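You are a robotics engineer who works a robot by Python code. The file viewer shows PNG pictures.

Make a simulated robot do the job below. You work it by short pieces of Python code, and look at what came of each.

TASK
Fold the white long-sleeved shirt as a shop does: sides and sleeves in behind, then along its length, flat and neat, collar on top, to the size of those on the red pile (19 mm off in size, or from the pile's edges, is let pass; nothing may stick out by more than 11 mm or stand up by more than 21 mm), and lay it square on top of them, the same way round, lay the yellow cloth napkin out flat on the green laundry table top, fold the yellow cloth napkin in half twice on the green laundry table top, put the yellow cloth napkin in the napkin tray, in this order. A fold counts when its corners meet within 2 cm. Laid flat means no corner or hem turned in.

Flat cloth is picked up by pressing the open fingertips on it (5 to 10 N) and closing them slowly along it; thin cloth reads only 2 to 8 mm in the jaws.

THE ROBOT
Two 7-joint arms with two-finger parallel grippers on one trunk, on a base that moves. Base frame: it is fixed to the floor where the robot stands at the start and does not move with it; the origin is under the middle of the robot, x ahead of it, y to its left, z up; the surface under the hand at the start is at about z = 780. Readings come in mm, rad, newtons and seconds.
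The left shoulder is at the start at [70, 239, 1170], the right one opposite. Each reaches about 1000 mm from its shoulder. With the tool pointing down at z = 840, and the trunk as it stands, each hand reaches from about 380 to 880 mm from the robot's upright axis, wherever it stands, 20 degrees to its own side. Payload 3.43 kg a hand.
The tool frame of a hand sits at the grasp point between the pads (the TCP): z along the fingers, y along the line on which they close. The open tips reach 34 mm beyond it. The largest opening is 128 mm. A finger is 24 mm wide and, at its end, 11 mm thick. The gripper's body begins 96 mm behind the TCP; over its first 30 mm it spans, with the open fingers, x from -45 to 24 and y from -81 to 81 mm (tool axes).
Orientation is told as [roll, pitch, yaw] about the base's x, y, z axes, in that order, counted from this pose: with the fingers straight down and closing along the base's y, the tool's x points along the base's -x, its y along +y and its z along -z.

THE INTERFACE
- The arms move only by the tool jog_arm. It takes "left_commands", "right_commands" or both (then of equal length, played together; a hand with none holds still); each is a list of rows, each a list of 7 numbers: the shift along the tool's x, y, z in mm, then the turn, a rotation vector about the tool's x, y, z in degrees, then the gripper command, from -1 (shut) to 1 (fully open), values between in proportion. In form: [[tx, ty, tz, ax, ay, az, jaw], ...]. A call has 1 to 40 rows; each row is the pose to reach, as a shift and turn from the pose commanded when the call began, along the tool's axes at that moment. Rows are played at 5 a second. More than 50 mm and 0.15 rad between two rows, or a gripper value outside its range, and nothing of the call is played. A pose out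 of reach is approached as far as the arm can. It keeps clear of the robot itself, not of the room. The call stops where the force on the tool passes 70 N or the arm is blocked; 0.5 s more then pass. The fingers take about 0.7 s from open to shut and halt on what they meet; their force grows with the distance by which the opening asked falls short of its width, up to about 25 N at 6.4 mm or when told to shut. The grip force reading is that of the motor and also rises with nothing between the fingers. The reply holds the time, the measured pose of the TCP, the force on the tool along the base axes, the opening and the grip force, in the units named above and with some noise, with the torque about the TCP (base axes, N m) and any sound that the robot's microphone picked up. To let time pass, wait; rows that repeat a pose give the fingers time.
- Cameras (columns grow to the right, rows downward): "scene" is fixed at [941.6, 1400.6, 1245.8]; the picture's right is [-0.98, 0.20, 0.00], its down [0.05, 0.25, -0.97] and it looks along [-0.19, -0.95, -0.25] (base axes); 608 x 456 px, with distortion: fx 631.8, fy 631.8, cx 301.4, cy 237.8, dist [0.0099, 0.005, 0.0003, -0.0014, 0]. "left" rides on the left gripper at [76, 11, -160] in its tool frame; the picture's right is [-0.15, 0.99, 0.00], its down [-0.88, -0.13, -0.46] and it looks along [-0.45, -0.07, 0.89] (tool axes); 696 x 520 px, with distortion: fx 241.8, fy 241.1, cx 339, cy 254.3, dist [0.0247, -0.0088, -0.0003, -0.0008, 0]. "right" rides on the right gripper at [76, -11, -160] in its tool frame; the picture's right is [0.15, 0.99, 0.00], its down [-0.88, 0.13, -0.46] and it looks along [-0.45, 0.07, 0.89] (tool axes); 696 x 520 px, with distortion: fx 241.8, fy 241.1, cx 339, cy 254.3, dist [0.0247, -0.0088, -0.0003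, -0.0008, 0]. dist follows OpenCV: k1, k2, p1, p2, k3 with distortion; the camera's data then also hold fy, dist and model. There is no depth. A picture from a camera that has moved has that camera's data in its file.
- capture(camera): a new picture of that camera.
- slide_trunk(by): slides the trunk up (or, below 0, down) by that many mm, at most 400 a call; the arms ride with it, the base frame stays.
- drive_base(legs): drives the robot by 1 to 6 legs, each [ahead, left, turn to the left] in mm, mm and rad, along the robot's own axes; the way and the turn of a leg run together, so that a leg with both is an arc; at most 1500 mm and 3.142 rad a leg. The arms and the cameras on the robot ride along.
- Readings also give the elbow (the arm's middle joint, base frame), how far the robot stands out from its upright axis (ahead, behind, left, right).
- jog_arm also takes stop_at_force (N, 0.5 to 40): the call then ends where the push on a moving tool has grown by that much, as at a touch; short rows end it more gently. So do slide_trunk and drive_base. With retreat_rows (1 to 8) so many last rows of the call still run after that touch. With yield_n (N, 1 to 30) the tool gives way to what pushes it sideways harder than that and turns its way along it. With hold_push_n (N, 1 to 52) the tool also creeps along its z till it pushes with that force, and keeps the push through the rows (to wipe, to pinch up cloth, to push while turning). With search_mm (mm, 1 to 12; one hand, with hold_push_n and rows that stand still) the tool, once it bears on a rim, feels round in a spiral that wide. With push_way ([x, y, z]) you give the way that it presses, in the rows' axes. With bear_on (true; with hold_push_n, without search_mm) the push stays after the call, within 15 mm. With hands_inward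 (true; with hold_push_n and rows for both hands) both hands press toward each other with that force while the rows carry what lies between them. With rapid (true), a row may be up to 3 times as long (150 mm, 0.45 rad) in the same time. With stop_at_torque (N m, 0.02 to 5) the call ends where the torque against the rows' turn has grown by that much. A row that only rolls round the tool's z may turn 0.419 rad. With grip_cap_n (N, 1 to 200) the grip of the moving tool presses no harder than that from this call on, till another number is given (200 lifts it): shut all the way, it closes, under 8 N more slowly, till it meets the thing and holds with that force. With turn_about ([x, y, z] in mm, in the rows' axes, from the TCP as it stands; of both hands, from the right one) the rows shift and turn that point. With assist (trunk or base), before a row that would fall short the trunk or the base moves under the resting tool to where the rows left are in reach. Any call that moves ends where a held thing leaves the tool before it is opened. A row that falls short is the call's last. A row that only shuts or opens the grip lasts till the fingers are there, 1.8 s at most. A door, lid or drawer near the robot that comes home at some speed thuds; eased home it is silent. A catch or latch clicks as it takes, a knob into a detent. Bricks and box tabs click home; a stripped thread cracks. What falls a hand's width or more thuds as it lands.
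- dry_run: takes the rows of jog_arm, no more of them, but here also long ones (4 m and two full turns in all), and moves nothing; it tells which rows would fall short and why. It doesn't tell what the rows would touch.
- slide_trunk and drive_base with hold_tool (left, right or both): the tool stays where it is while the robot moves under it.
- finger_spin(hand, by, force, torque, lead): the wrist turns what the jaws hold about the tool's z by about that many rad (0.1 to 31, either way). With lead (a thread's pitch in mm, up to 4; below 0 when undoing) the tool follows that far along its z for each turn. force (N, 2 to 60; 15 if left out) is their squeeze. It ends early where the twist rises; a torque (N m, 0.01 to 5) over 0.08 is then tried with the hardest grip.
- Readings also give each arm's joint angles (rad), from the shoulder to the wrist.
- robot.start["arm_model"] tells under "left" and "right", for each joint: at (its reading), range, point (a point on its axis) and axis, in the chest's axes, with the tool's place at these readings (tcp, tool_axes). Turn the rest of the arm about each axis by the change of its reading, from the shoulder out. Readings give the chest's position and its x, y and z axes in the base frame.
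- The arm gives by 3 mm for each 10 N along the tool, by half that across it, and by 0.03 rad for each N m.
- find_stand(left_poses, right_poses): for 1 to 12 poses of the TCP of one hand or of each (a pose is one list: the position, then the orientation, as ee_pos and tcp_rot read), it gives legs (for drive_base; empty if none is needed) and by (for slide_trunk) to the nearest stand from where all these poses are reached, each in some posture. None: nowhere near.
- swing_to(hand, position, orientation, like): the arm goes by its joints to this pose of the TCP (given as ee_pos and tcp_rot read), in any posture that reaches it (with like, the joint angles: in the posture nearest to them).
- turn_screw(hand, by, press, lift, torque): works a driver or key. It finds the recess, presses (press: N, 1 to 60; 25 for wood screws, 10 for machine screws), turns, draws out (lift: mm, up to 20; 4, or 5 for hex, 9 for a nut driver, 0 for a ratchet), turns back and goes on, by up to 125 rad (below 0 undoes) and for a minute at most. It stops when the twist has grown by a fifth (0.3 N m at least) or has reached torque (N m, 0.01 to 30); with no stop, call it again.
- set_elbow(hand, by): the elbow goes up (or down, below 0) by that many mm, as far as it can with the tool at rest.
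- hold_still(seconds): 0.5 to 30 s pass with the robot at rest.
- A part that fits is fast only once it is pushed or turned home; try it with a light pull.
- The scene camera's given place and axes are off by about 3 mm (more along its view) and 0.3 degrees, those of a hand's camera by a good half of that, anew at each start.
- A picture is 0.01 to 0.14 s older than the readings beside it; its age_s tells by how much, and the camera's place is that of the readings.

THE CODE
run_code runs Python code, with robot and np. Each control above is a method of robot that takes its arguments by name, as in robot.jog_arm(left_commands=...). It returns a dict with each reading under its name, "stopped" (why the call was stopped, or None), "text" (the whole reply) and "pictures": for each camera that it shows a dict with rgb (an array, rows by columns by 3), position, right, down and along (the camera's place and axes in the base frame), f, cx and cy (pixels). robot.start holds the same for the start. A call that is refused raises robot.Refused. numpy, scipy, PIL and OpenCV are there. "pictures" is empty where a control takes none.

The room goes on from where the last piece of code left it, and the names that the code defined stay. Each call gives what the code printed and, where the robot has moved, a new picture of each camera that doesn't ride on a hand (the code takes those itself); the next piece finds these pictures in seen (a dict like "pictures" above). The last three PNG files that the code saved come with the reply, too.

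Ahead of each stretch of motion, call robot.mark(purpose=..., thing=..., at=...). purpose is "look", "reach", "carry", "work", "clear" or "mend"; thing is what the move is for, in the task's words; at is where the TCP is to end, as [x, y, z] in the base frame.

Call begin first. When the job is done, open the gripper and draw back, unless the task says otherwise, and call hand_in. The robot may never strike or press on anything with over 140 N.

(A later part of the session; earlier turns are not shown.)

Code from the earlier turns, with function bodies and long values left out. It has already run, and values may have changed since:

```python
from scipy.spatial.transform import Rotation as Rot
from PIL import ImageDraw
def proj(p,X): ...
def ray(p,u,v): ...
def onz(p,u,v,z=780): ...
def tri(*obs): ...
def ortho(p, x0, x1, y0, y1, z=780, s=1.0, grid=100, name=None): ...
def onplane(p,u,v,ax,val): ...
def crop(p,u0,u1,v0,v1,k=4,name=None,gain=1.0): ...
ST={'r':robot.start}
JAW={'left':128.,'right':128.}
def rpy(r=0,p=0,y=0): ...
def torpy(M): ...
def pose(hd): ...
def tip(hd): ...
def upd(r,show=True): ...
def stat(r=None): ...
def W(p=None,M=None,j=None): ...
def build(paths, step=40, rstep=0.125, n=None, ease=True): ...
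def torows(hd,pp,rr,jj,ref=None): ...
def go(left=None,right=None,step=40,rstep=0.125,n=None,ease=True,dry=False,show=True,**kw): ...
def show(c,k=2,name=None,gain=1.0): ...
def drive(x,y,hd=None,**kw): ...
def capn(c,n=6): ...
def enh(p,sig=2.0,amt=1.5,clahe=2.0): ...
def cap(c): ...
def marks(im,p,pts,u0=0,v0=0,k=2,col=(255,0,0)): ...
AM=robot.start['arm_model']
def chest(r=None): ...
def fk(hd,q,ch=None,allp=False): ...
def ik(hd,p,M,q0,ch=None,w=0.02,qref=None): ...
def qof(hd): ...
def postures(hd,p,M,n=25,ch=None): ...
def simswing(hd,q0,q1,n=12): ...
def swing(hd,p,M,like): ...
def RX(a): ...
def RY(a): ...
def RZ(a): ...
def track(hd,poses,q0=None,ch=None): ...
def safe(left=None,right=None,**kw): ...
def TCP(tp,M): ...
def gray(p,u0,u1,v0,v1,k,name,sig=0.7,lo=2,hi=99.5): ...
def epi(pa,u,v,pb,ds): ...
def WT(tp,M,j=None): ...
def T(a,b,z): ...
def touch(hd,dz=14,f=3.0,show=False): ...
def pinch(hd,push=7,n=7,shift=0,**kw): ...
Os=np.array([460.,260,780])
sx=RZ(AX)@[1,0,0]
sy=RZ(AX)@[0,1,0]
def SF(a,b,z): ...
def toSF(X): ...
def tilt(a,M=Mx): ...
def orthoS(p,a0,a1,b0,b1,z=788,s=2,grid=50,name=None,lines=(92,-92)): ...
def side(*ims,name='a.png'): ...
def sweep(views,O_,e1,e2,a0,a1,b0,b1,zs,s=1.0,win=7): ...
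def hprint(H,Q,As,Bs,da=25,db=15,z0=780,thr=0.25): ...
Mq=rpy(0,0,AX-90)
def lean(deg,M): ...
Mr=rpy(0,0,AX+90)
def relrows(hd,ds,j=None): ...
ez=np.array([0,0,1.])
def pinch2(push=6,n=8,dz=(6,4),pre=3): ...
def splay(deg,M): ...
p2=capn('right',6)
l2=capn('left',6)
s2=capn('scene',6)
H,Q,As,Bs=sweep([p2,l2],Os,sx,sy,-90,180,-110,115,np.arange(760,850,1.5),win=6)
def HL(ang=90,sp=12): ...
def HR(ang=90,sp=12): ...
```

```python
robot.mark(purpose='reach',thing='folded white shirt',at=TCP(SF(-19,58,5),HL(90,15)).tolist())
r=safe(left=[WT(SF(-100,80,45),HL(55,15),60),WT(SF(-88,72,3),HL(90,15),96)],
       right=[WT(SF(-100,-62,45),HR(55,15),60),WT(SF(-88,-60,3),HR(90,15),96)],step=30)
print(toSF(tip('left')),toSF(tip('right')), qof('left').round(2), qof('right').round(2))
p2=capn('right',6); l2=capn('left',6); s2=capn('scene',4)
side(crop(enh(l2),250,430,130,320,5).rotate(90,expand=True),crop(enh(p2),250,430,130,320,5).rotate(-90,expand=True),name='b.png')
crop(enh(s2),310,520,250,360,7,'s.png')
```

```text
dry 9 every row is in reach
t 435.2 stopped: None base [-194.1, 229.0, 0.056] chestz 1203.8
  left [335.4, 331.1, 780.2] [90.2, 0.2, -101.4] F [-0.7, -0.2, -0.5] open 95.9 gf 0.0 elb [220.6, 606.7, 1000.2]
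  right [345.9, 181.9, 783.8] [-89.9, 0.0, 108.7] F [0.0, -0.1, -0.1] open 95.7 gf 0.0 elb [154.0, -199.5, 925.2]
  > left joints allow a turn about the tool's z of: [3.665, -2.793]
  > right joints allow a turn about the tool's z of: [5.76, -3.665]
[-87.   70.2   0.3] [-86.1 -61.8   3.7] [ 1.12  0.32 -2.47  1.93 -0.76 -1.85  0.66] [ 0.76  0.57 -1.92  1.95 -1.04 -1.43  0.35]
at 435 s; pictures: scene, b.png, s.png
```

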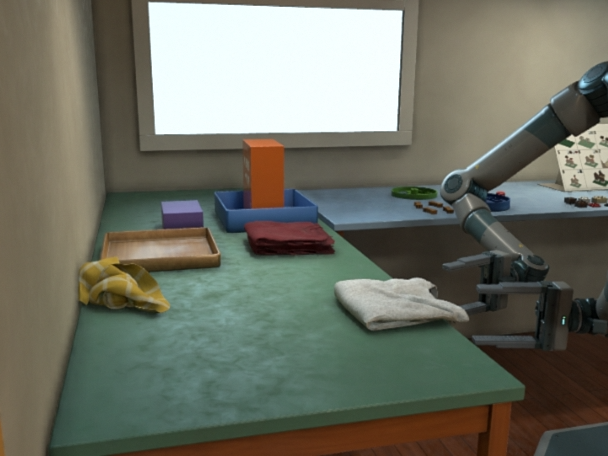

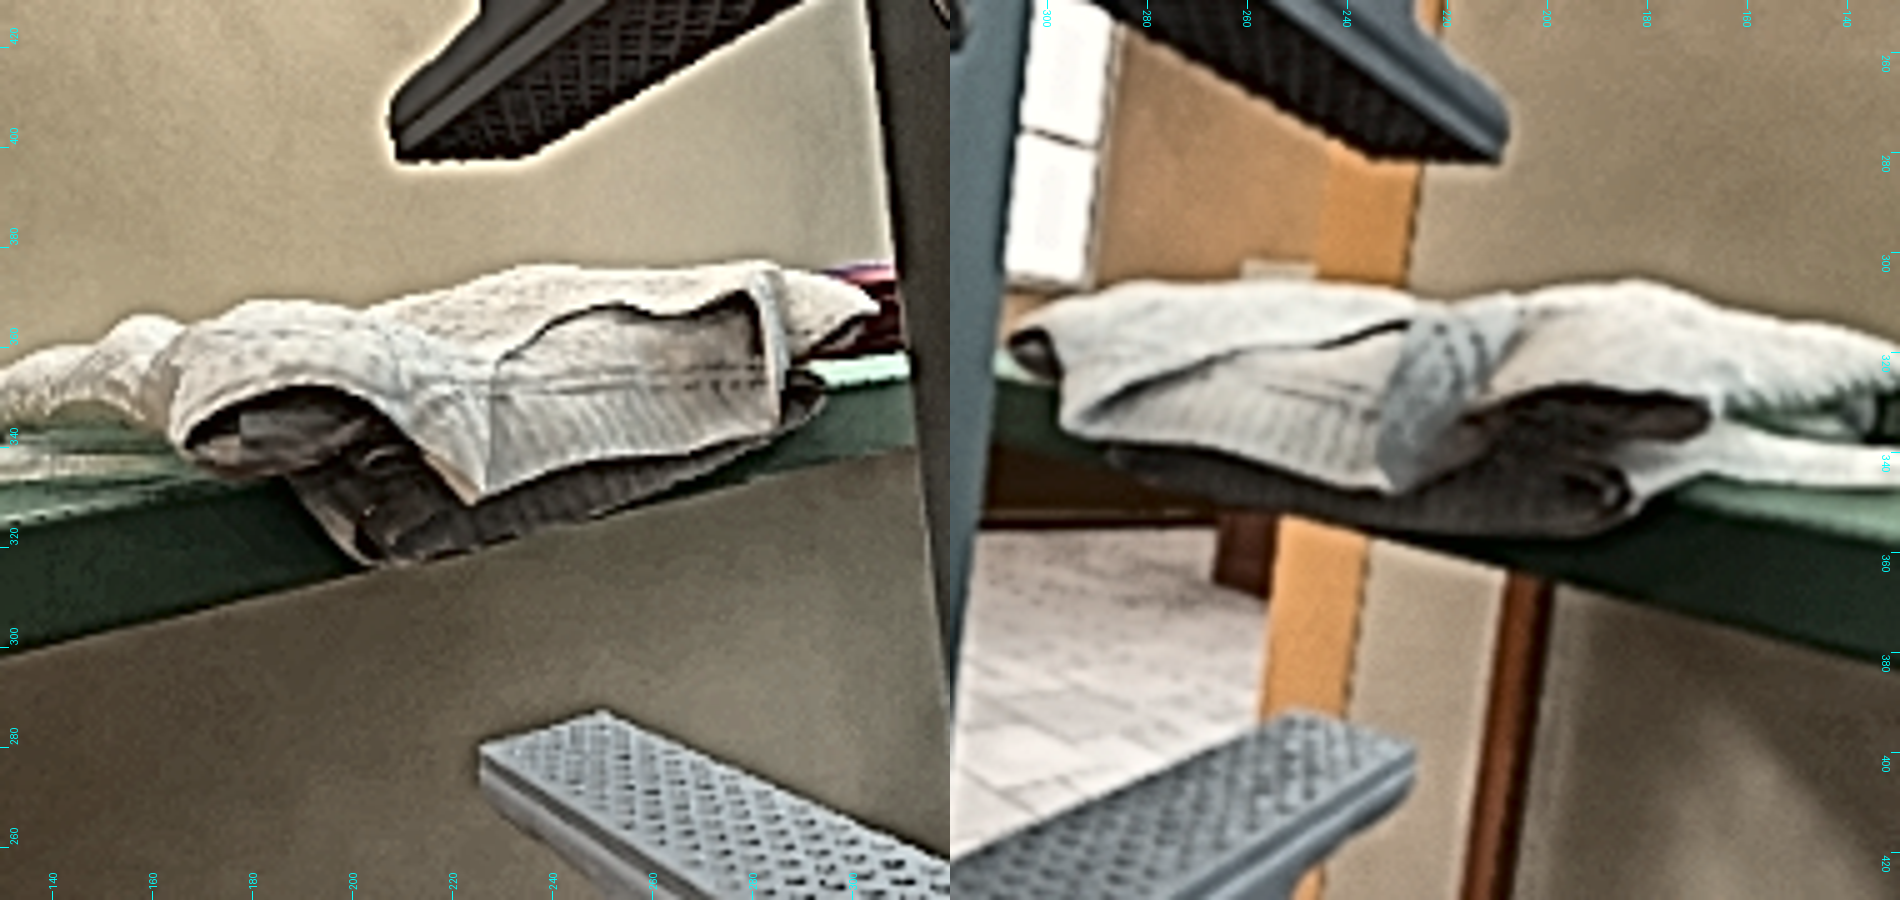

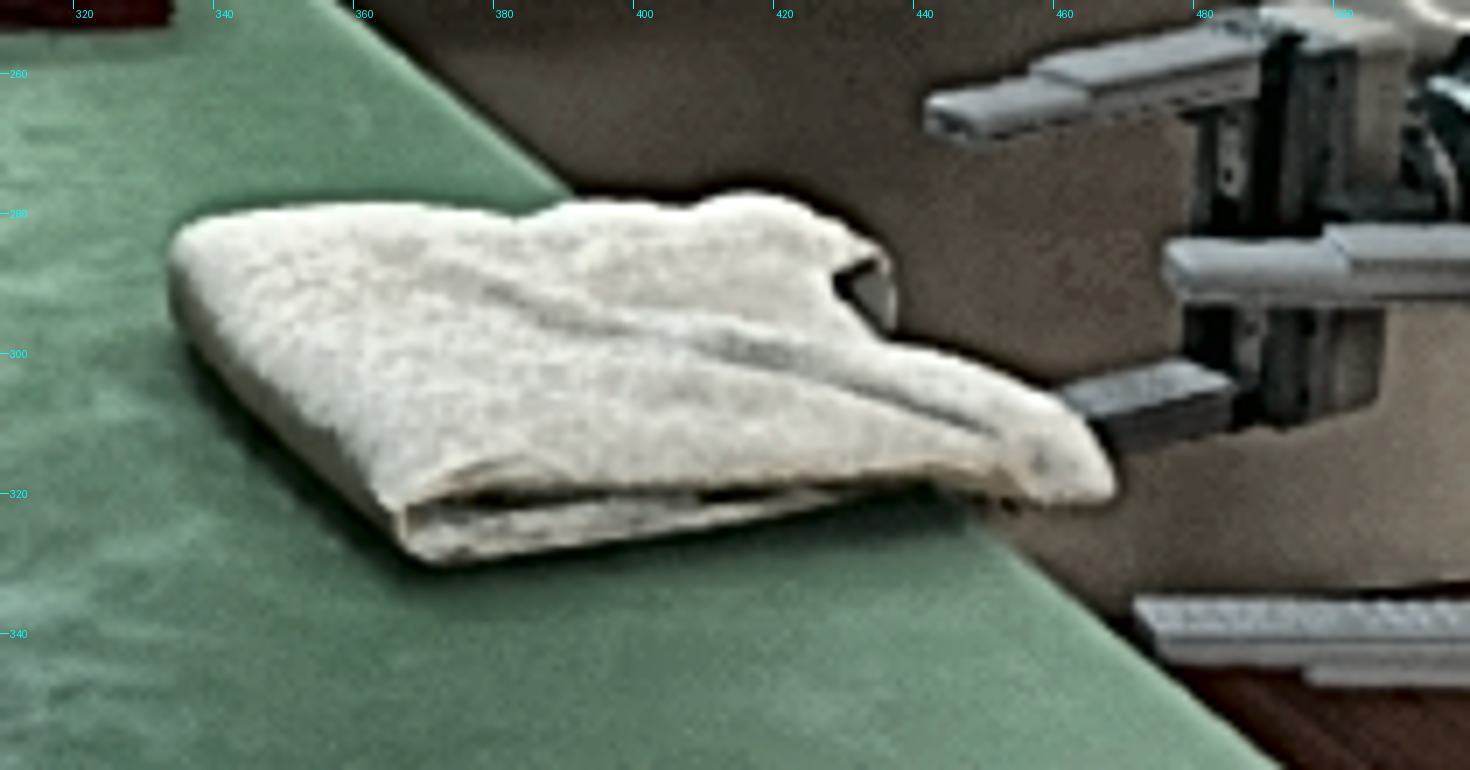

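```python
Lr=lambda X,Y:(l2,430-Y/5-0.5,130+X/5-0.5); Rr=lambda X,Y:(p2,250+Y/5-0.5,320-(X-950)/5-0.5)
for nm,obs in dict(colL=[Lr(475,500),Rr(1065,428)],colR=[Lr(778,425),Rr(1390,492)],hemL=[Lr(365,565),Rr(1105,460)],hemR=[Lr(828,400),Rr(1630,500)],shL=[Lr(172,440),Rr(1010,340)],shR=[Lr(878,308),Rr(1715,415)]).items():
    X,e=tri(*obs); print(nm,toSF(X),e)
for b in (100,58,0,-43,-90):
    # table edge from earlier fit
    a_=(T(0,0,0)-Os)@sx; e1=T(0,100,0)-T(0,0,0); t=(b-(T(0,0,0)-Os)@sy)/(e1@sy); print(b,round(a_+t*(e1@sx),1))
# overlay table edge
def ov(p,pts,box,k,rot):
    im=crop(enh(p),*box,k); d=ImageDraw.Draw(im)
    for X in pts:
        u,v=proj(p,X); x,y=(u-box[0]+.5)*k,(v-box[2]+.5)*k; d.ellipse([x-2,y-2,x+2,y+2],fill=(255,0,0))
    return im.rotate(rot,expand=True)
pts=[T(0,b,0) for b in range(-400,330,20)]+[T(0,b,-30) for b in range(-400,330,20)]
side(ov(l2,pts,(250,430,60,320),3,90),ov(p2,pts,(250,430,60,320),3,-90),name='b.png')
```

```text
colL [-61.4  63.4  -9.5] [array([-1.8,  0.4]), array([-1.4, -0.3])]
colR [-54.2 -35.9  -8.1] [array([-2.2,  0.5]), array([-2.7, -0.5])]
hemL [-37.1  75.3 -19.6] [array([-1. ,  0.2]), array([-0.7, -0.2])]
hemR [-36.5 -79.3  -3.8] [array([-0.8,  0.2]), array([-1.2, -0.2])]
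shL [-46.1 113.5  10. ] [array([-1.6,  0.3]), array([-1. , -0.1])]
shR [-44.9 -96.4  17.3] [array([-2.9,  0.4]), array([-4.8, -0.6])]
100 -10.8
58 -11.7
0 -12.9
-43 -13.8
-90 -14.8
at 435 s; pictures: b.png
```

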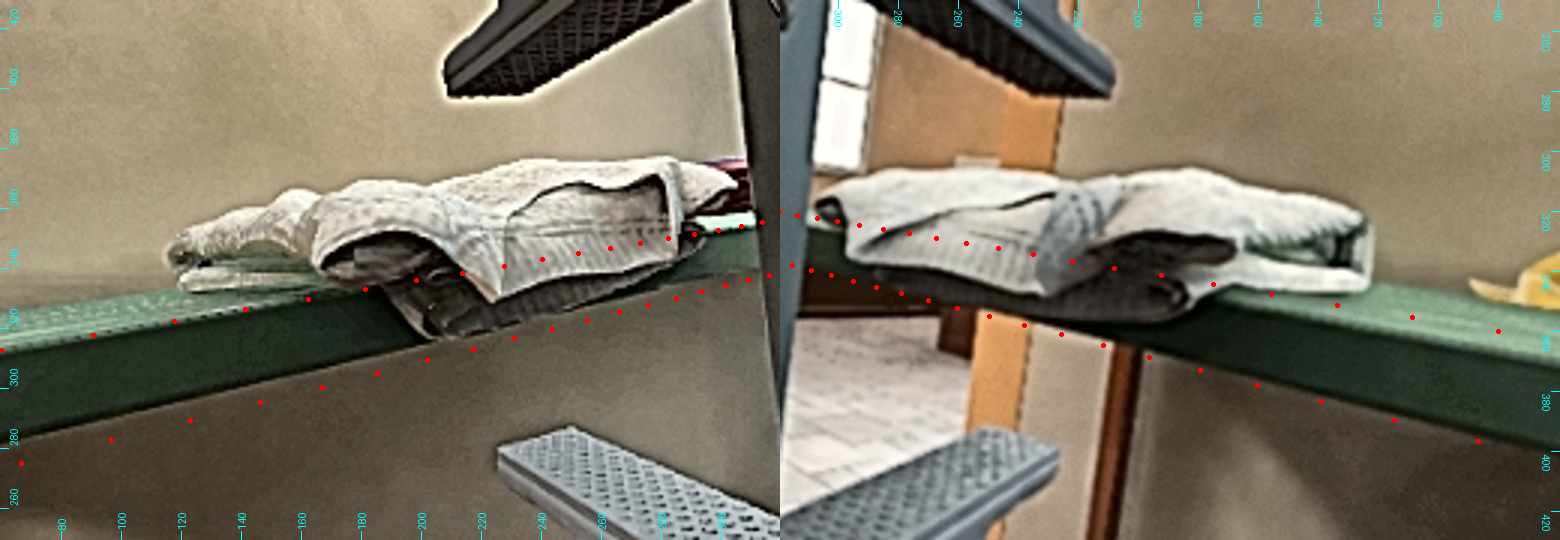

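```python
ML=HL(90,15); MR=HR(90,15)
r=go(left=[WT(SF(-30,63,4),ML,96)],right=[WT(SF(-32,-44,4),MR,96)],step=25,show=False)
r=go(left=[WT(SF(-18,60,4),ML,90)],right=[WT(SF(-20,-41,4),MR,90)],n=4,ease=False,stop_at_force=4)
print(toSF(tip('left')),toSF(tip('right')))
s1=capn('scene',2)
r=go(left=[WT(SF(-18,60,5),ML,54),WT(SF(-22,60,6),ML,16),WT(SF(-22,60,6),ML,0)],right=[WT(SF(-20,-41,5),MR,54),WT(SF(-22,-41,6),MR,16),WT(SF(-22,-41,6),MR,0)],n=10,ease=False)
print(toSF(tip('left')),toSF(tip('right')))
p2=capn('right',4); l2=capn('left',4); s2=capn('scene',4)
side(crop(enh(l2),250,430,110,320,4).rotate(90,expand=True),crop(enh(p2),250,430,110,320,4).rotate(-90,expand=True),name='b.png')
side(crop(enh(s1),400,520,250,360,6),crop(enh(s2),320,520,250,360,6),name='s.png')
```

```text
t 437.7 stopped: None base [-194.1, 229.0, 0.056] chestz 1203.4
  left [404.0, 326.4, 783.0] [90.2, -0.1, -101.1] F [0.7, -0.8, -0.3] open 90.0 gf 0.0 elb [191.9, 643.4, 982.1]
  right [410.3, 207.2, 784.0] [-90.2, 0.2, 108.7] F [0.0, -0.3, -0.8] open 89.9 gf 0.1 elb [180.6, -171.8, 933.5]
  > left joints allow a turn about the tool's z of: [3.84, -2.793]
  > right joints allow a turn about the tool's z of: [5.411, -3.84]
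[-18.7  61.1   3.1] [-20.2 -40.7   4.1]
t 454.9 stopped: None base [-194.1, 229.0, 0.056] chestz 1203.3
  left [405.9, 324.8, 774.2] [87.6, -0.6, -101.8] F [16.5, -2.5, -33.0] open 35.4 gf 24.8 elb [192.8, 645.4, 981.6]
  right [409.6, 207.3, 784.9] [-90.2, -0.1, 108.5] F [-0.4, -0.6, 2.8] open 8.8 gf 18.8 elb [177.2, -174.3, 931.9]
  > left joints allow a turn about the tool's z of: [3.84, -5.411]
  > right joints allow a turn about the tool's z of: [5.411, -3.84]
[-17.   59.1  -7.2] [-20.9 -40.6   5. ]
at 460 s; pictures: scene, b.png, s.png
```

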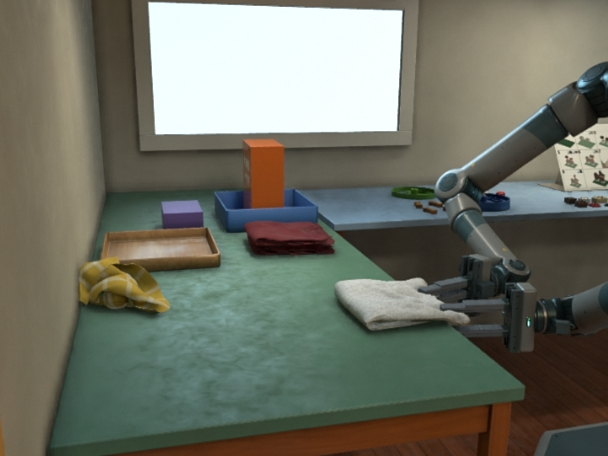

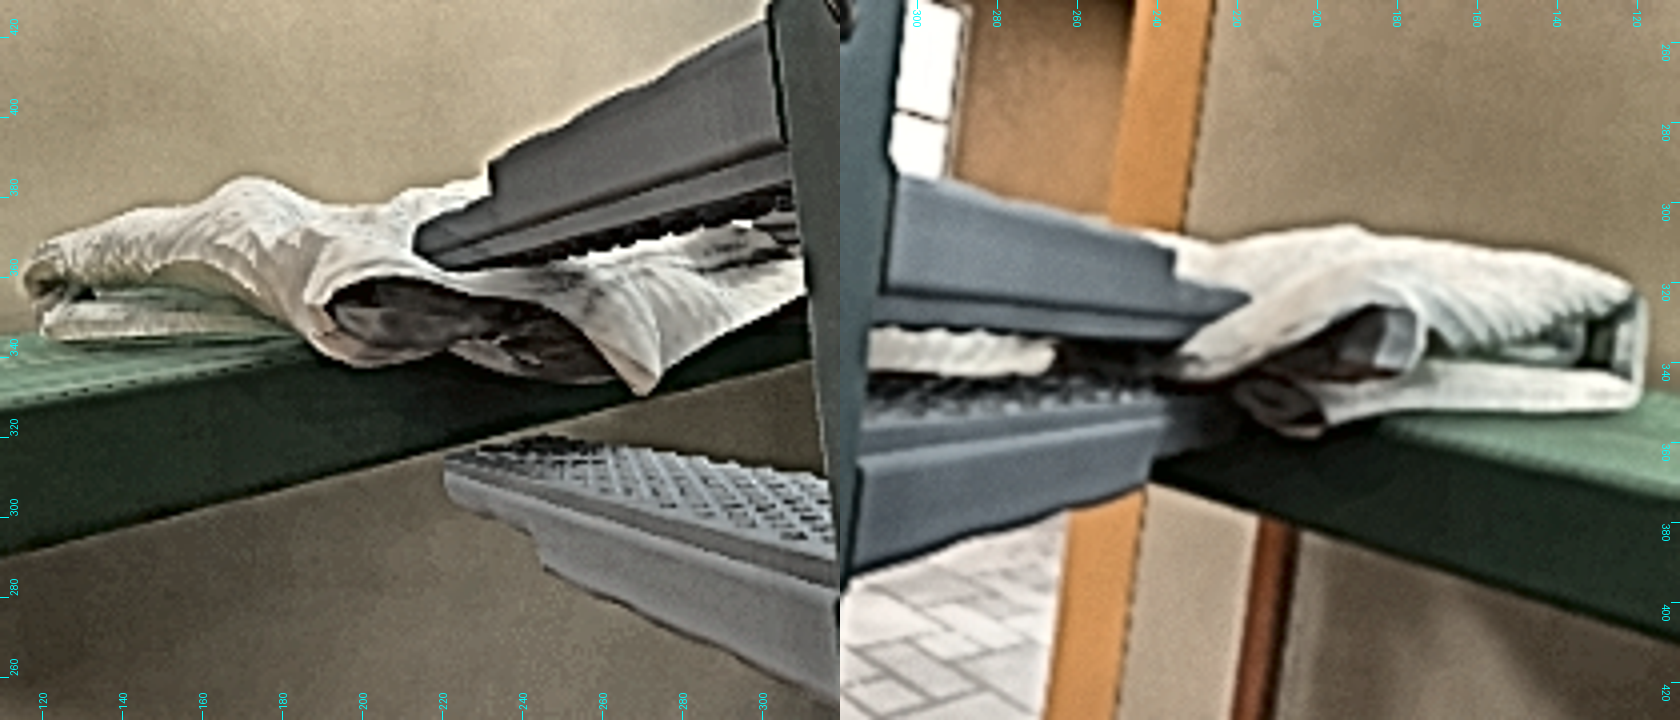

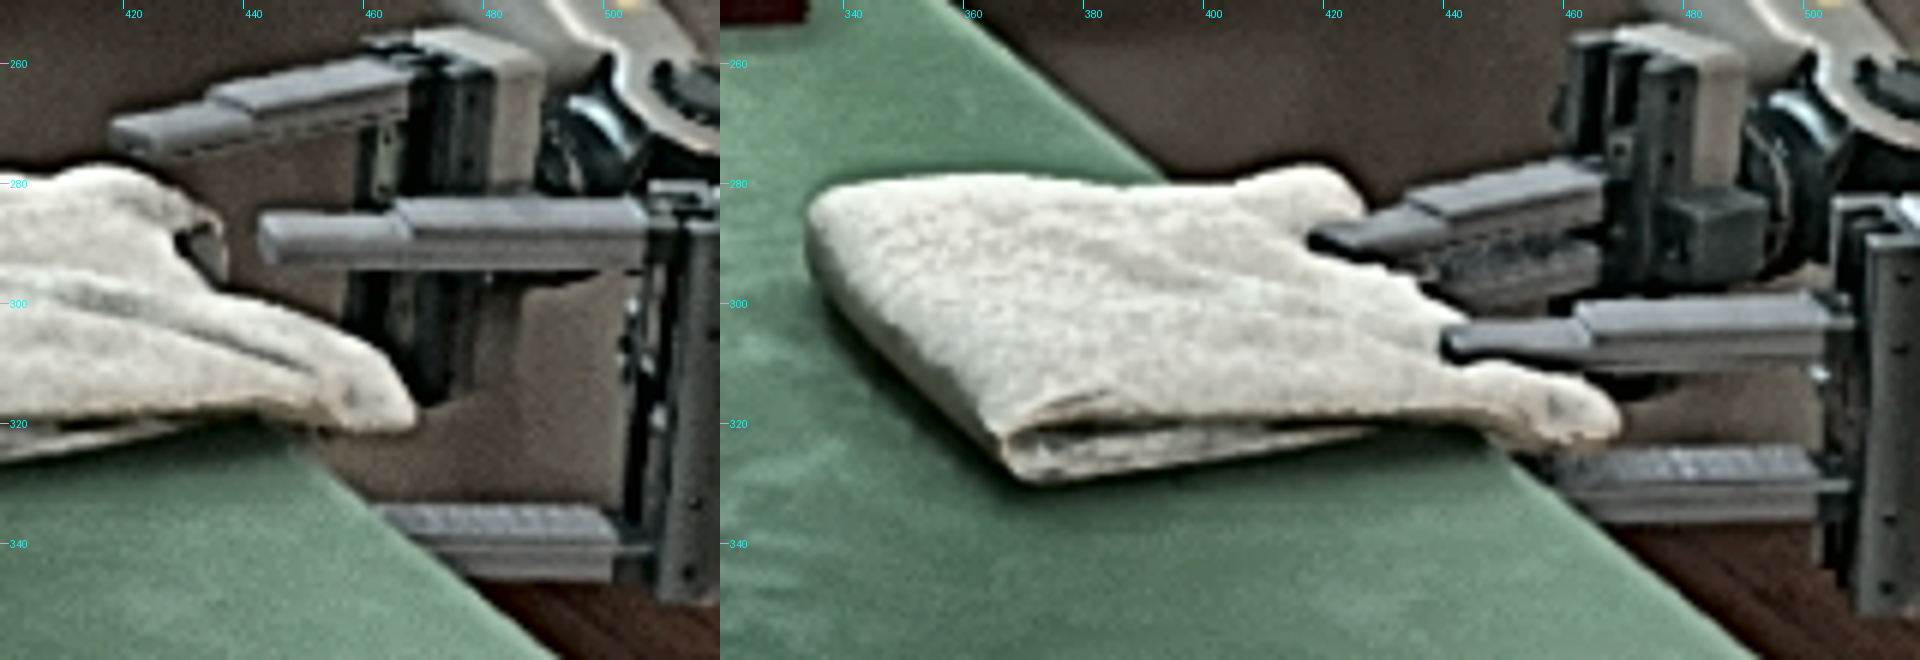

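```python
robot.mark(purpose='mend',thing='folded white shirt (left grip)',at=TCP(SF(-26,60,6),ML).tolist())
j=lambda mm: mm/64-1
r=upd(robot.jog_arm(left_commands=[[0,0,0,0,0,0,j(74)],[0,0,-2,0,0,0,j(74)],[0,0,-4,0,0,0,j(74)],[0,0,-4,0,0,0,j(74)]])); JAW['left']=74
print(toSF(tip('left')),toSF(tip('right')))
l1=capn('left',3)
F=r['left force'] if 'left force' in r else None
crop(enh(l1),250,430,110,320,4).rotate(90,expand=True).save('b.png')
print([k for k in r.keys()])
```

```text
t 462.5 stopped: None base [-194.0, 229.0, 0.056] chestz 1204.0
  left [406.7, 324.1, 773.1] [86.9, -0.8, -101.8] F [0.6, 0.3, -0.4] open 73.9 gf 0.2 elb [194.5, 648.4, 984.8]
  right [406.9, 207.7, 784.9] [-90.3, -0.1, 108.5] F [-0.3, 0.4, 1.8] open 8.8 gf 19.0 elb [181.6, -174.3, 933.1]
  > left hand out of reach, approached as far as the arm can: row 1 (row 1: the arm can't take that pose from this posture; short by 0.0 mm and 0.052 rad)
  > left joints allow a turn about the tool's z of: [3.84, -5.236]
[-16.4  58.4  -8.8] [-23.5 -40.1   5.1]
['stopped', 'text', 'time_s', 'left_ee_pos', 'left_tcp_rot', 'left_wrist_force', 'left_moment', 'left_opening', 'left_grip_force', 'left_joint angles', 'left_elbow', 'left hand out of reach, approached as far as the arm can', 'right_ee_pos', 'right_tcp_rot', 'right_wrist_force', 'right_moment', 'right_opening', 'right_grip_force', 'right_joint angles', 'right_elbow', "left joints allow a turn about the tool's z of", 'trunk travel left (down, up)', 'robot x, y, heading', 'stands out', 'chest position', 'chest axes', 'pictures']
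at 463 s; pictures: scene, b.png
```

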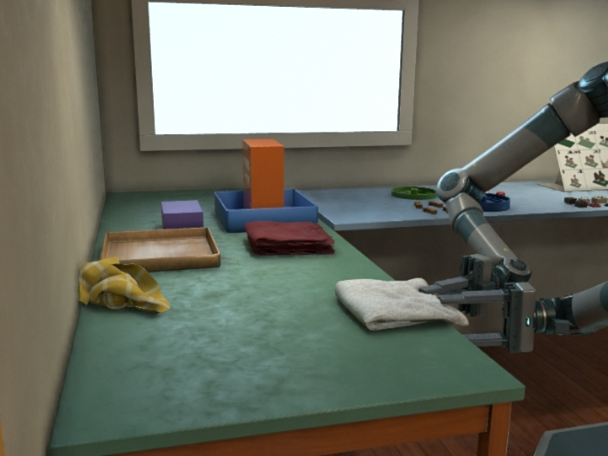

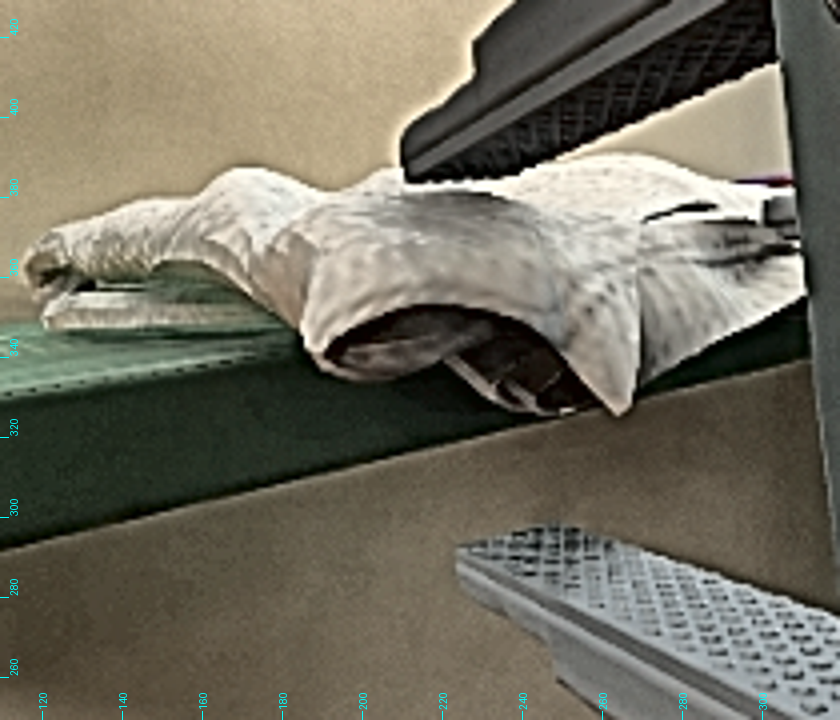

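```python
print(qof('left').round(2))
r=safe(left=[WT(SF(-25,60,-4),ML,74),WT(SF(-25,60,4),ML,74)],n=3)
print(toSF(tip('left')),qof('left').round(2))
```

```text
[ 1.03  0.44 -2.16  1.82 -0.78 -1.49  0.56]
dry 3 every row is in reach
t 464.2 stopped: None base [-194.1, 229.1, 0.056] chestz 1204.0
  left [391.6, 324.4, 796.5] [90.0, -0.1, -101.4] F [-0.4, -0.9, 0.4] open 74.0 gf 0.0 elb [186.7, 651.9, 981.8]
  right [406.8, 207.7, 785.2] [-90.2, -0.1, 108.5] F [-1.2, 0.3, 1.6] open 8.8 gf 18.4 elb [181.6, -174.3, 933.1]
  > left joints allow a turn about the tool's z of: [3.84, -5.236]
[-31.3  59.8  16.5] [ 1.03  0.45 -2.15  1.88 -0.84 -1.56  0.51]
at 464 s; pictures: scene
```

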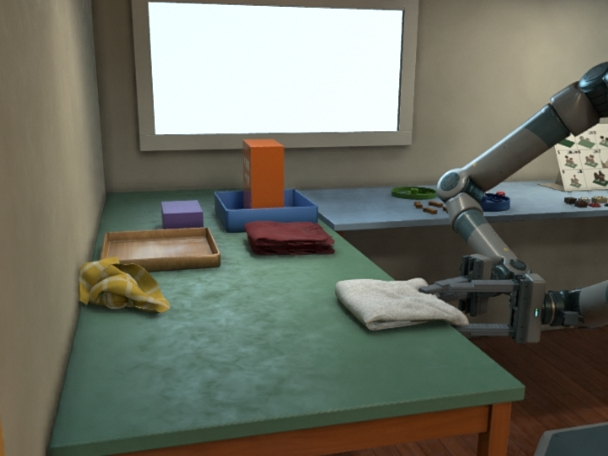

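```python
r=go(left=[WT(SF(-30,60,5),ML,80),WT(SF(-24,60,5),ML,80)],n=3,show=False)
print(toSF(tip('left')))
d=SF(-24,60,6)-tip('left')
rows=relrows('left',[d,d,d,d,d,d],0)
for row,jj in zip(rows,(66,52,38,24,10,0)): row[6]=jj/64-1
r=upd(robot.jog_arm(left_commands=rows[:3])); JAW['left']=38
print(toSF(tip('left')))
if np.linalg.norm(r['left_wrist_force'])<4:
    r=upd(robot.jog_arm(left_commands=[[0,0,0,0,0,0,jj/64-1] for jj in (24,10,0)])); JAW['left']=0
print(toSF(tip('left')),toSF(tip('right')))
p2=capn('right',4); l2=capn('left',4); s2=capn('scene',4)
side(crop(enh(l2),250,430,110,320,4).rotate(90,expand=True),crop(enh(p2),250,430,110,320,4).rotate(-90,expand=True),name='b.png')
crop(enh(s2),320,520,250,360,6,name='s.png')
```

```text
[-24.4  60.5   5.9]
t 466.8 stopped: None base [-194.1, 229.0, 0.056] chestz 1203.7
  left [399.5, 324.1, 785.1] [90.3, -0.1, -101.4] F [0.7, -0.2, 0.0] open 37.7 gf 0.0 elb [187.2, 646.6, 977.9]
  right [406.8, 207.7, 785.3] [-90.2, -0.1, 108.5] F [1.2, -1.0, 1.2] open 8.8 gf 18.7 elb [181.6, -174.3, 933.1]
  > left joints allow a turn about the tool's z of: [3.84, -2.793]
[-23.4  59.    5.3]
t 469.0 stopped: None base [-194.1, 229.0, 0.056] chestz 1203.7
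  left [399.7, 324.5, 785.4] [90.2, -0.1, -101.4] F [0.1, -1.0, 2.4] open 8.8 gf 24.7 elb [189.4, 646.2, 981.5]
  right [406.8, 207.7, 785.3] [-90.2, -0.1, 108.5] F [-0.3, 1.0, 0.7] open 8.8 gf 18.8 elb [181.6, -174.3, 933.1]
  > left joints allow a turn about the tool's z of: [3.84, -2.793]
[-23.2  59.4   5.5] [-23.6 -40.1   5.4]
at 469 s; pictures: scene, b.png, s.png
```

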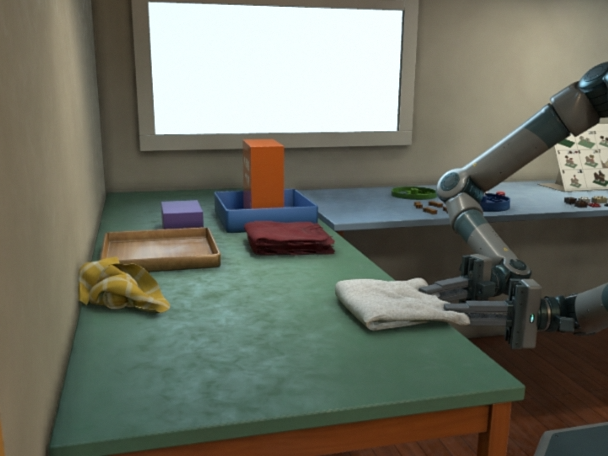

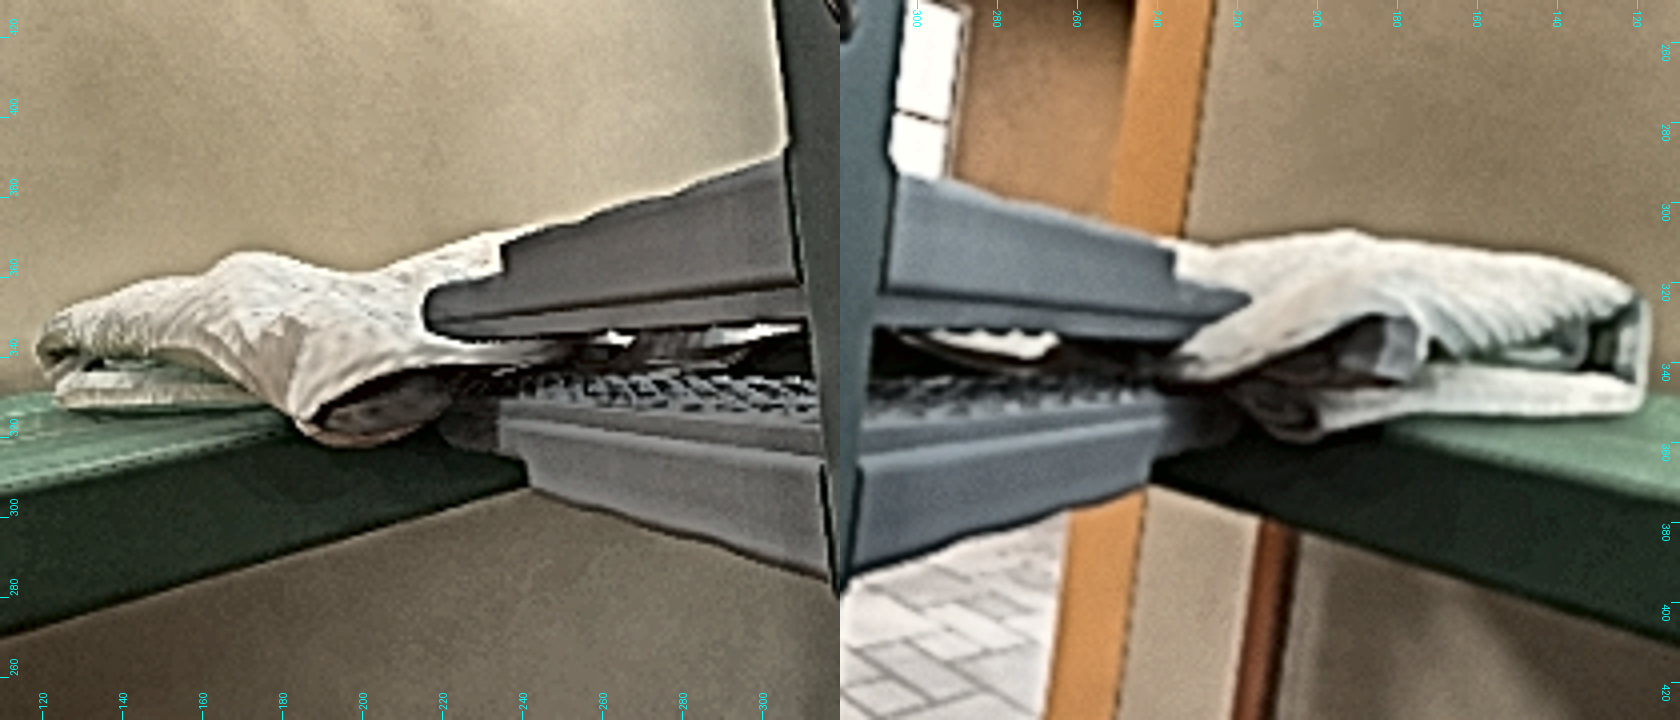

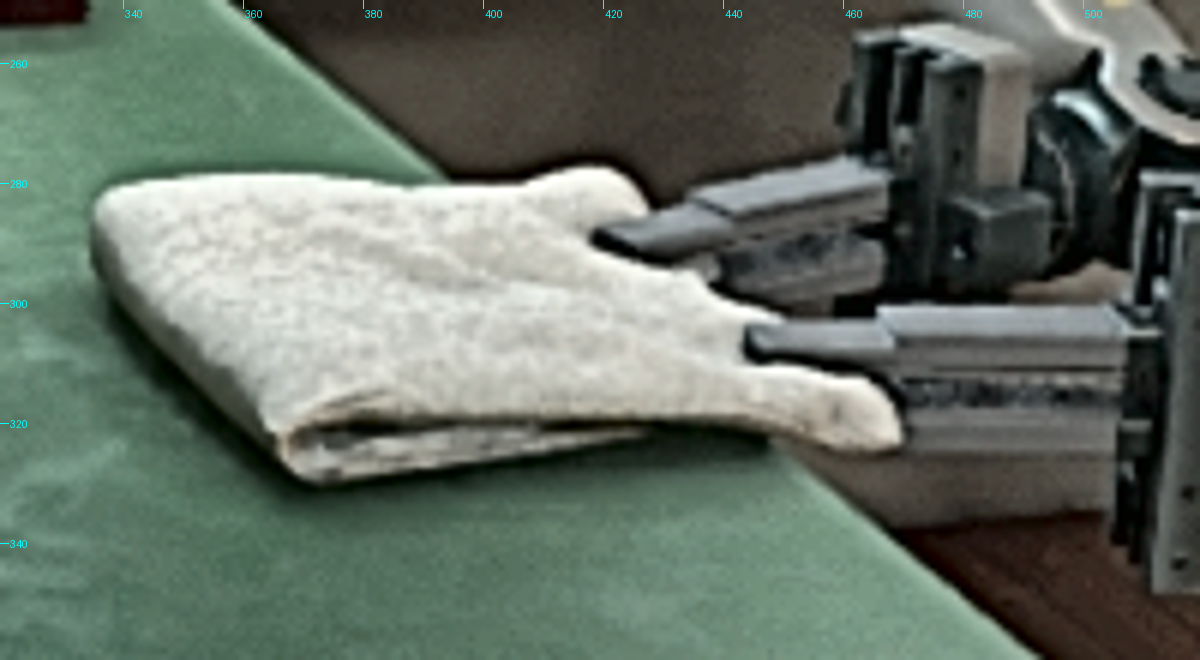

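```python
robot.mark(purpose='reach',thing='folded white shirt (deeper grip)',at=TCP(SF(-24,-42,7),MR).tolist())
dd=[-32*sx*t+3*ez*t for t in (0.25,0.5,0.75,1)]
r=upd(robot.jog_arm(left_commands=relrows('left',dd),right_commands=relrows('right',dd)),False)
def regrip(hd,adv=32,db=0):
    ds=[4*ez,4*ez+adv*0.5*sx+db*.5*sy,4*ez+adv*sx+db*sy,2*ez+adv*sx+db*sy,adv*sx+db*sy,adv*sx+db*sy]
    rows=relrows(hd,[2*ez]+ds,0)
    for row,jj in zip(rows,(40,66,66,66,44,20,0)): row[6]=jj/64-1
    return rows
rows=regrip('right',31,-3)
r=upd(robot.jog_arm(right_commands=rows[:4]),False); JAW['right']=66
print(toSF(tip('right')))
p1=capn('right',3)
ds=[-1*ez,-3*ez,-4*ez]; rows=relrows('right',ds,0)
for row,jj in zip(rows,(44,20,0)): row[6]=jj/64-1
r=upd(robot.jog_arm(right_commands=rows)); JAW['right']=0
print(toSF(tip('left')),toSF(tip('right')))
p2=capn('right',4); l2=capn('left',4); s2=capn('scene',4)
side(crop(enh(p1),250,430,110,320,4).rotate(-90,expand=True),crop(enh(p2),250,430,110,320,4).rotate(-90,expand=True),name='b.png')
crop(enh(s2),330,530,250,360,6,name='s.png')
```

```text
[-23.1 -43.3  14. ]
t 473.4 stopped: None base [-194.1, 229.1, 0.056] chestz 1204.5
  left [366.4, 322.1, 788.8] [90.0, -0.1, -101.4] F [0.7, -1.1, -0.5] open 8.8 gf 24.7 elb [168.0, 658.3, 965.2]
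  right [407.7, 203.7, 789.3] [-90.0, -0.3, 108.7] F [0.2, 1.9, -0.1] open 12.9 gf 22.3 elb [176.2, -177.8, 935.5]
  > right joints allow a turn about the tool's z of: [5.411, -3.84]
[-56.6  59.2   8.8] [-23.  -44.    9.3]
at 476 s; pictures: scene, b.png, s.png
```

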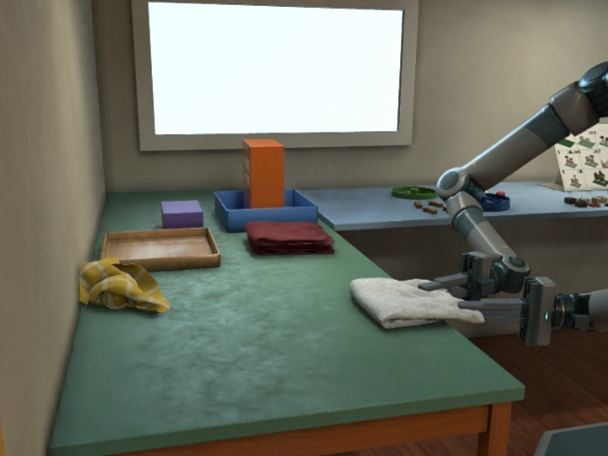

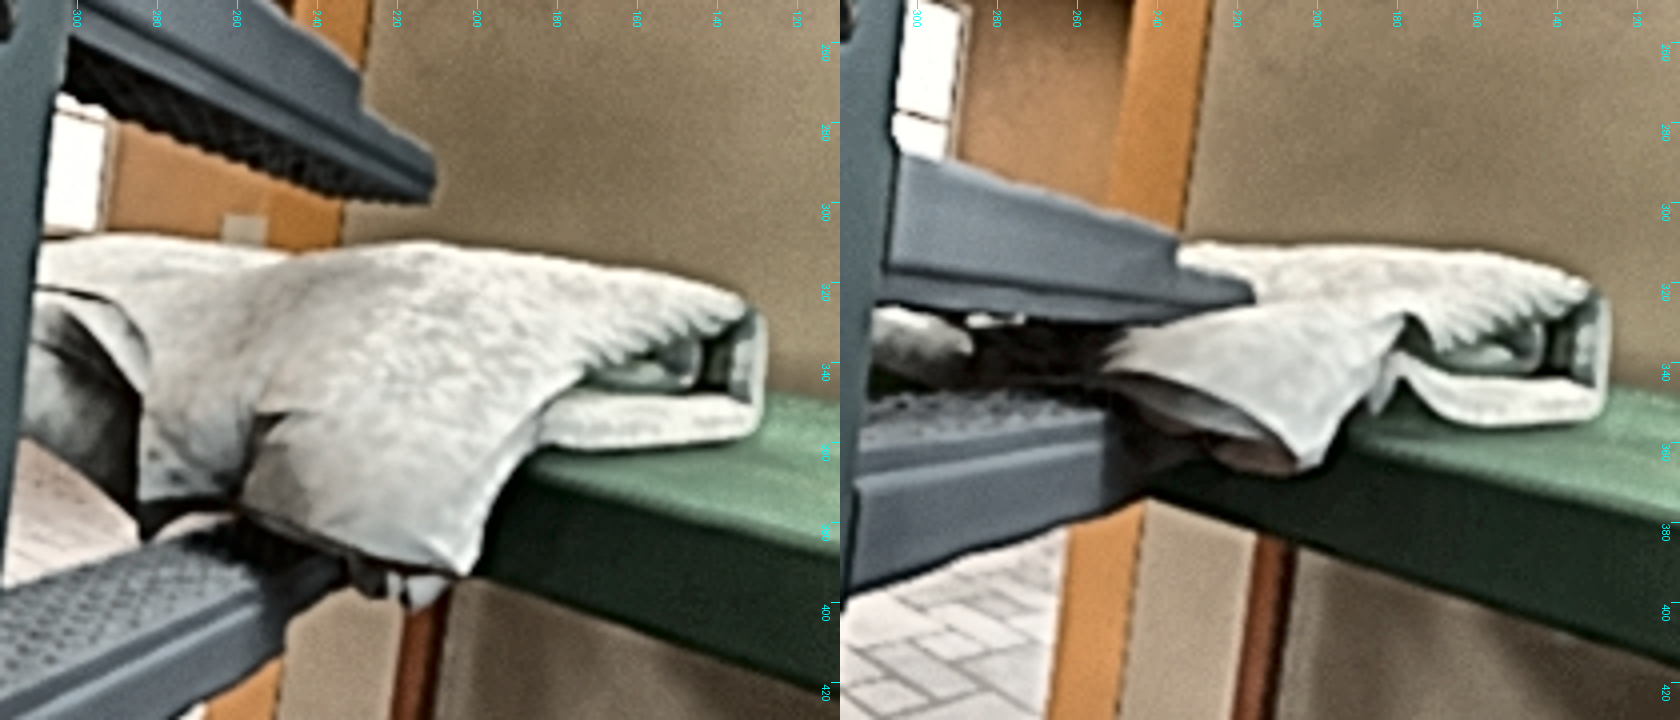

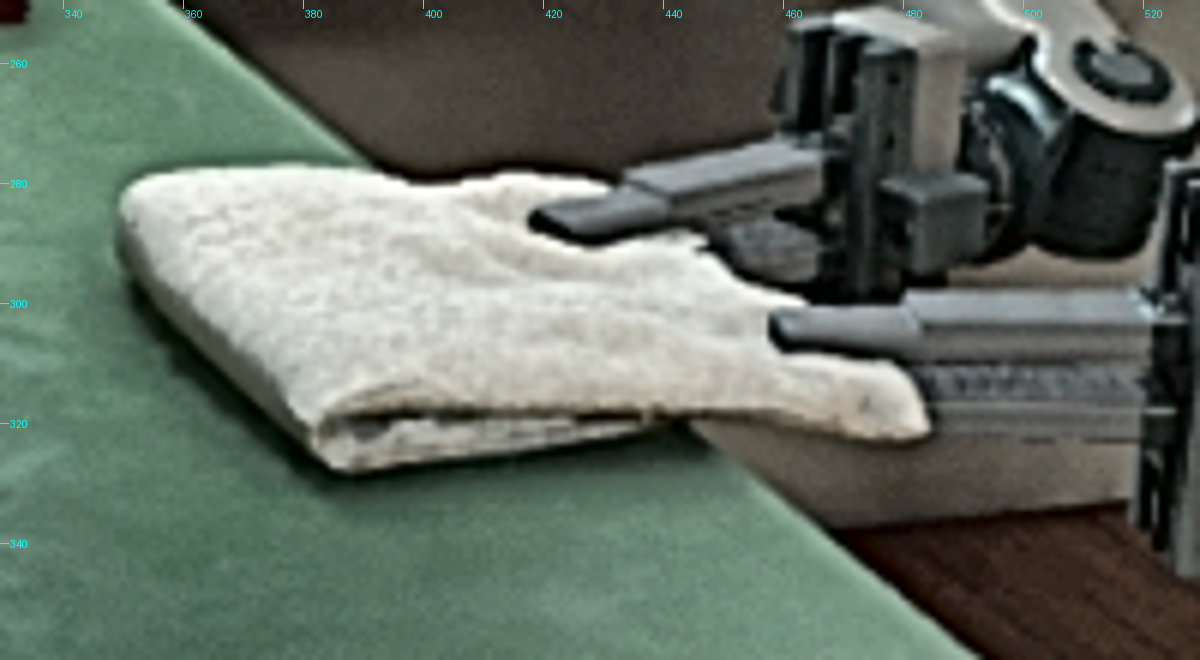

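```python
G0={h:pose(h) for h in ('left','right')}
PIV0=SF(122,9,8)
def rigid(theta,piv,yaw=0.):
    # pitch the packet by theta (open end up) about its fold end, put the fold end at piv, turn by yaw
    Rg=Rot.from_euler('z',yaw,degrees=True).as_matrix()@Rot.from_rotvec(np.radians(theta)*sy).as_matrix()
    return {h:W(np.array(piv)+Rg@(G0[h][0]-PIV0),Rg@G0[h][1],0) for h in G0}
def rpath(lst): 
    ws=[rigid(*x) for x in lst]; return dict(left=[w['left'] for w in ws],right=[w['right'] for w in ws])
w=rigid(80,PIV0); print([toSF(w[h][0]) for h in w],w['left'][1][:,2])
lst=[(15,PIV0-2*sx),(35,PIV0-4*sx+2*ez),(55,PIV0-4*sx+6*ez),(72,PIV0-2*sx+14*ez),(82,PIV0-10*sx-20*sy+60*ez),(82,PIV0-15*sx-42*sy+100*ez)]
go(**rpath(lst),dry=True)
print(ST['r']['stands out'],ST['r']['trunk travel left (down, up)'])
for uv in ((413,195),(482,205),(430,207),(560,188),(340,228),(540,217)): print(uv,onz(s2,*uv,780).round())
```

```text
[array([ 86.1,  68. , 216.3]), array([ 92.4, -52.8, 183.3])] [ 0.18331828 -0.24845633 -0.95113819]
dry 14 every row is in reach
[633.0, 299.0, 488.0, 501.0] [-684.0, 256.0]
(413, 195) [  14. -916.  780.]
(482, 205) [-161. -682.  780.]
(430, 207) [  39. -686.  780.]
(560, 188) [-647. -942.  780.]
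(340, 228) [ 438. -442.  780.]
(540, 217) [-257. -460.  780.]
at 476 s; pictures: scene
```

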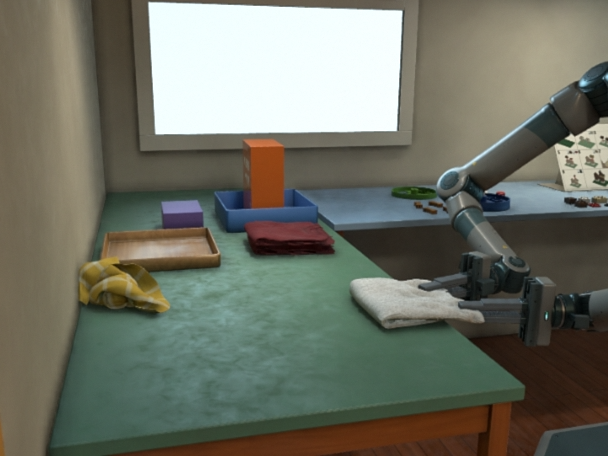

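```python
robot.mark(purpose='carry',thing='folded white shirt to the red pile',at=[575,-280,860])
r=safe(**rpath(lst),step=25,rstep=0.09)
p2=capn('right',4); l2=capn('left',4); s2=capn('scene',4)
side(crop(enh(l2),200,500,100,330,3),crop(enh(p2),200,500,100,330,3),name='b.png')
crop(enh(s2),290,470,130,340,5,name='s.png')
print(qof('left').round(2),qof('right').round(2))
```

```text
dry 20 every row is in reach
t 480.9 stopped: None base [-194.1, 229.0, 0.056] chestz 1200.8
  left [537.9, 290.8, 1095.1] [8.7, -14.7, -88.1] F [0.3, -0.7, -0.3] open 8.7 gf 25.0 elb [267.1, 598.1, 1290.0]
  right [548.3, 173.9, 1064.4] [-8.4, -14.8, 95.7] F [-0.1, 1.2, -0.4] open 12.0 gf 20.3 elb [297.7, -146.3, 1235.1]
  > left joints allow a turn about the tool's z of: [2.269, -4.014]
  > right joints allow a turn about the tool's z of: [3.665, -2.269]
[ 1.78  0.32 -1.6   1.3   1.77 -1.36 -0.59] [ 1.64  0.45 -1.44  1.36  1.65 -1.44 -0.68]
at 481 s; pictures: scene, b.png, s.png
```

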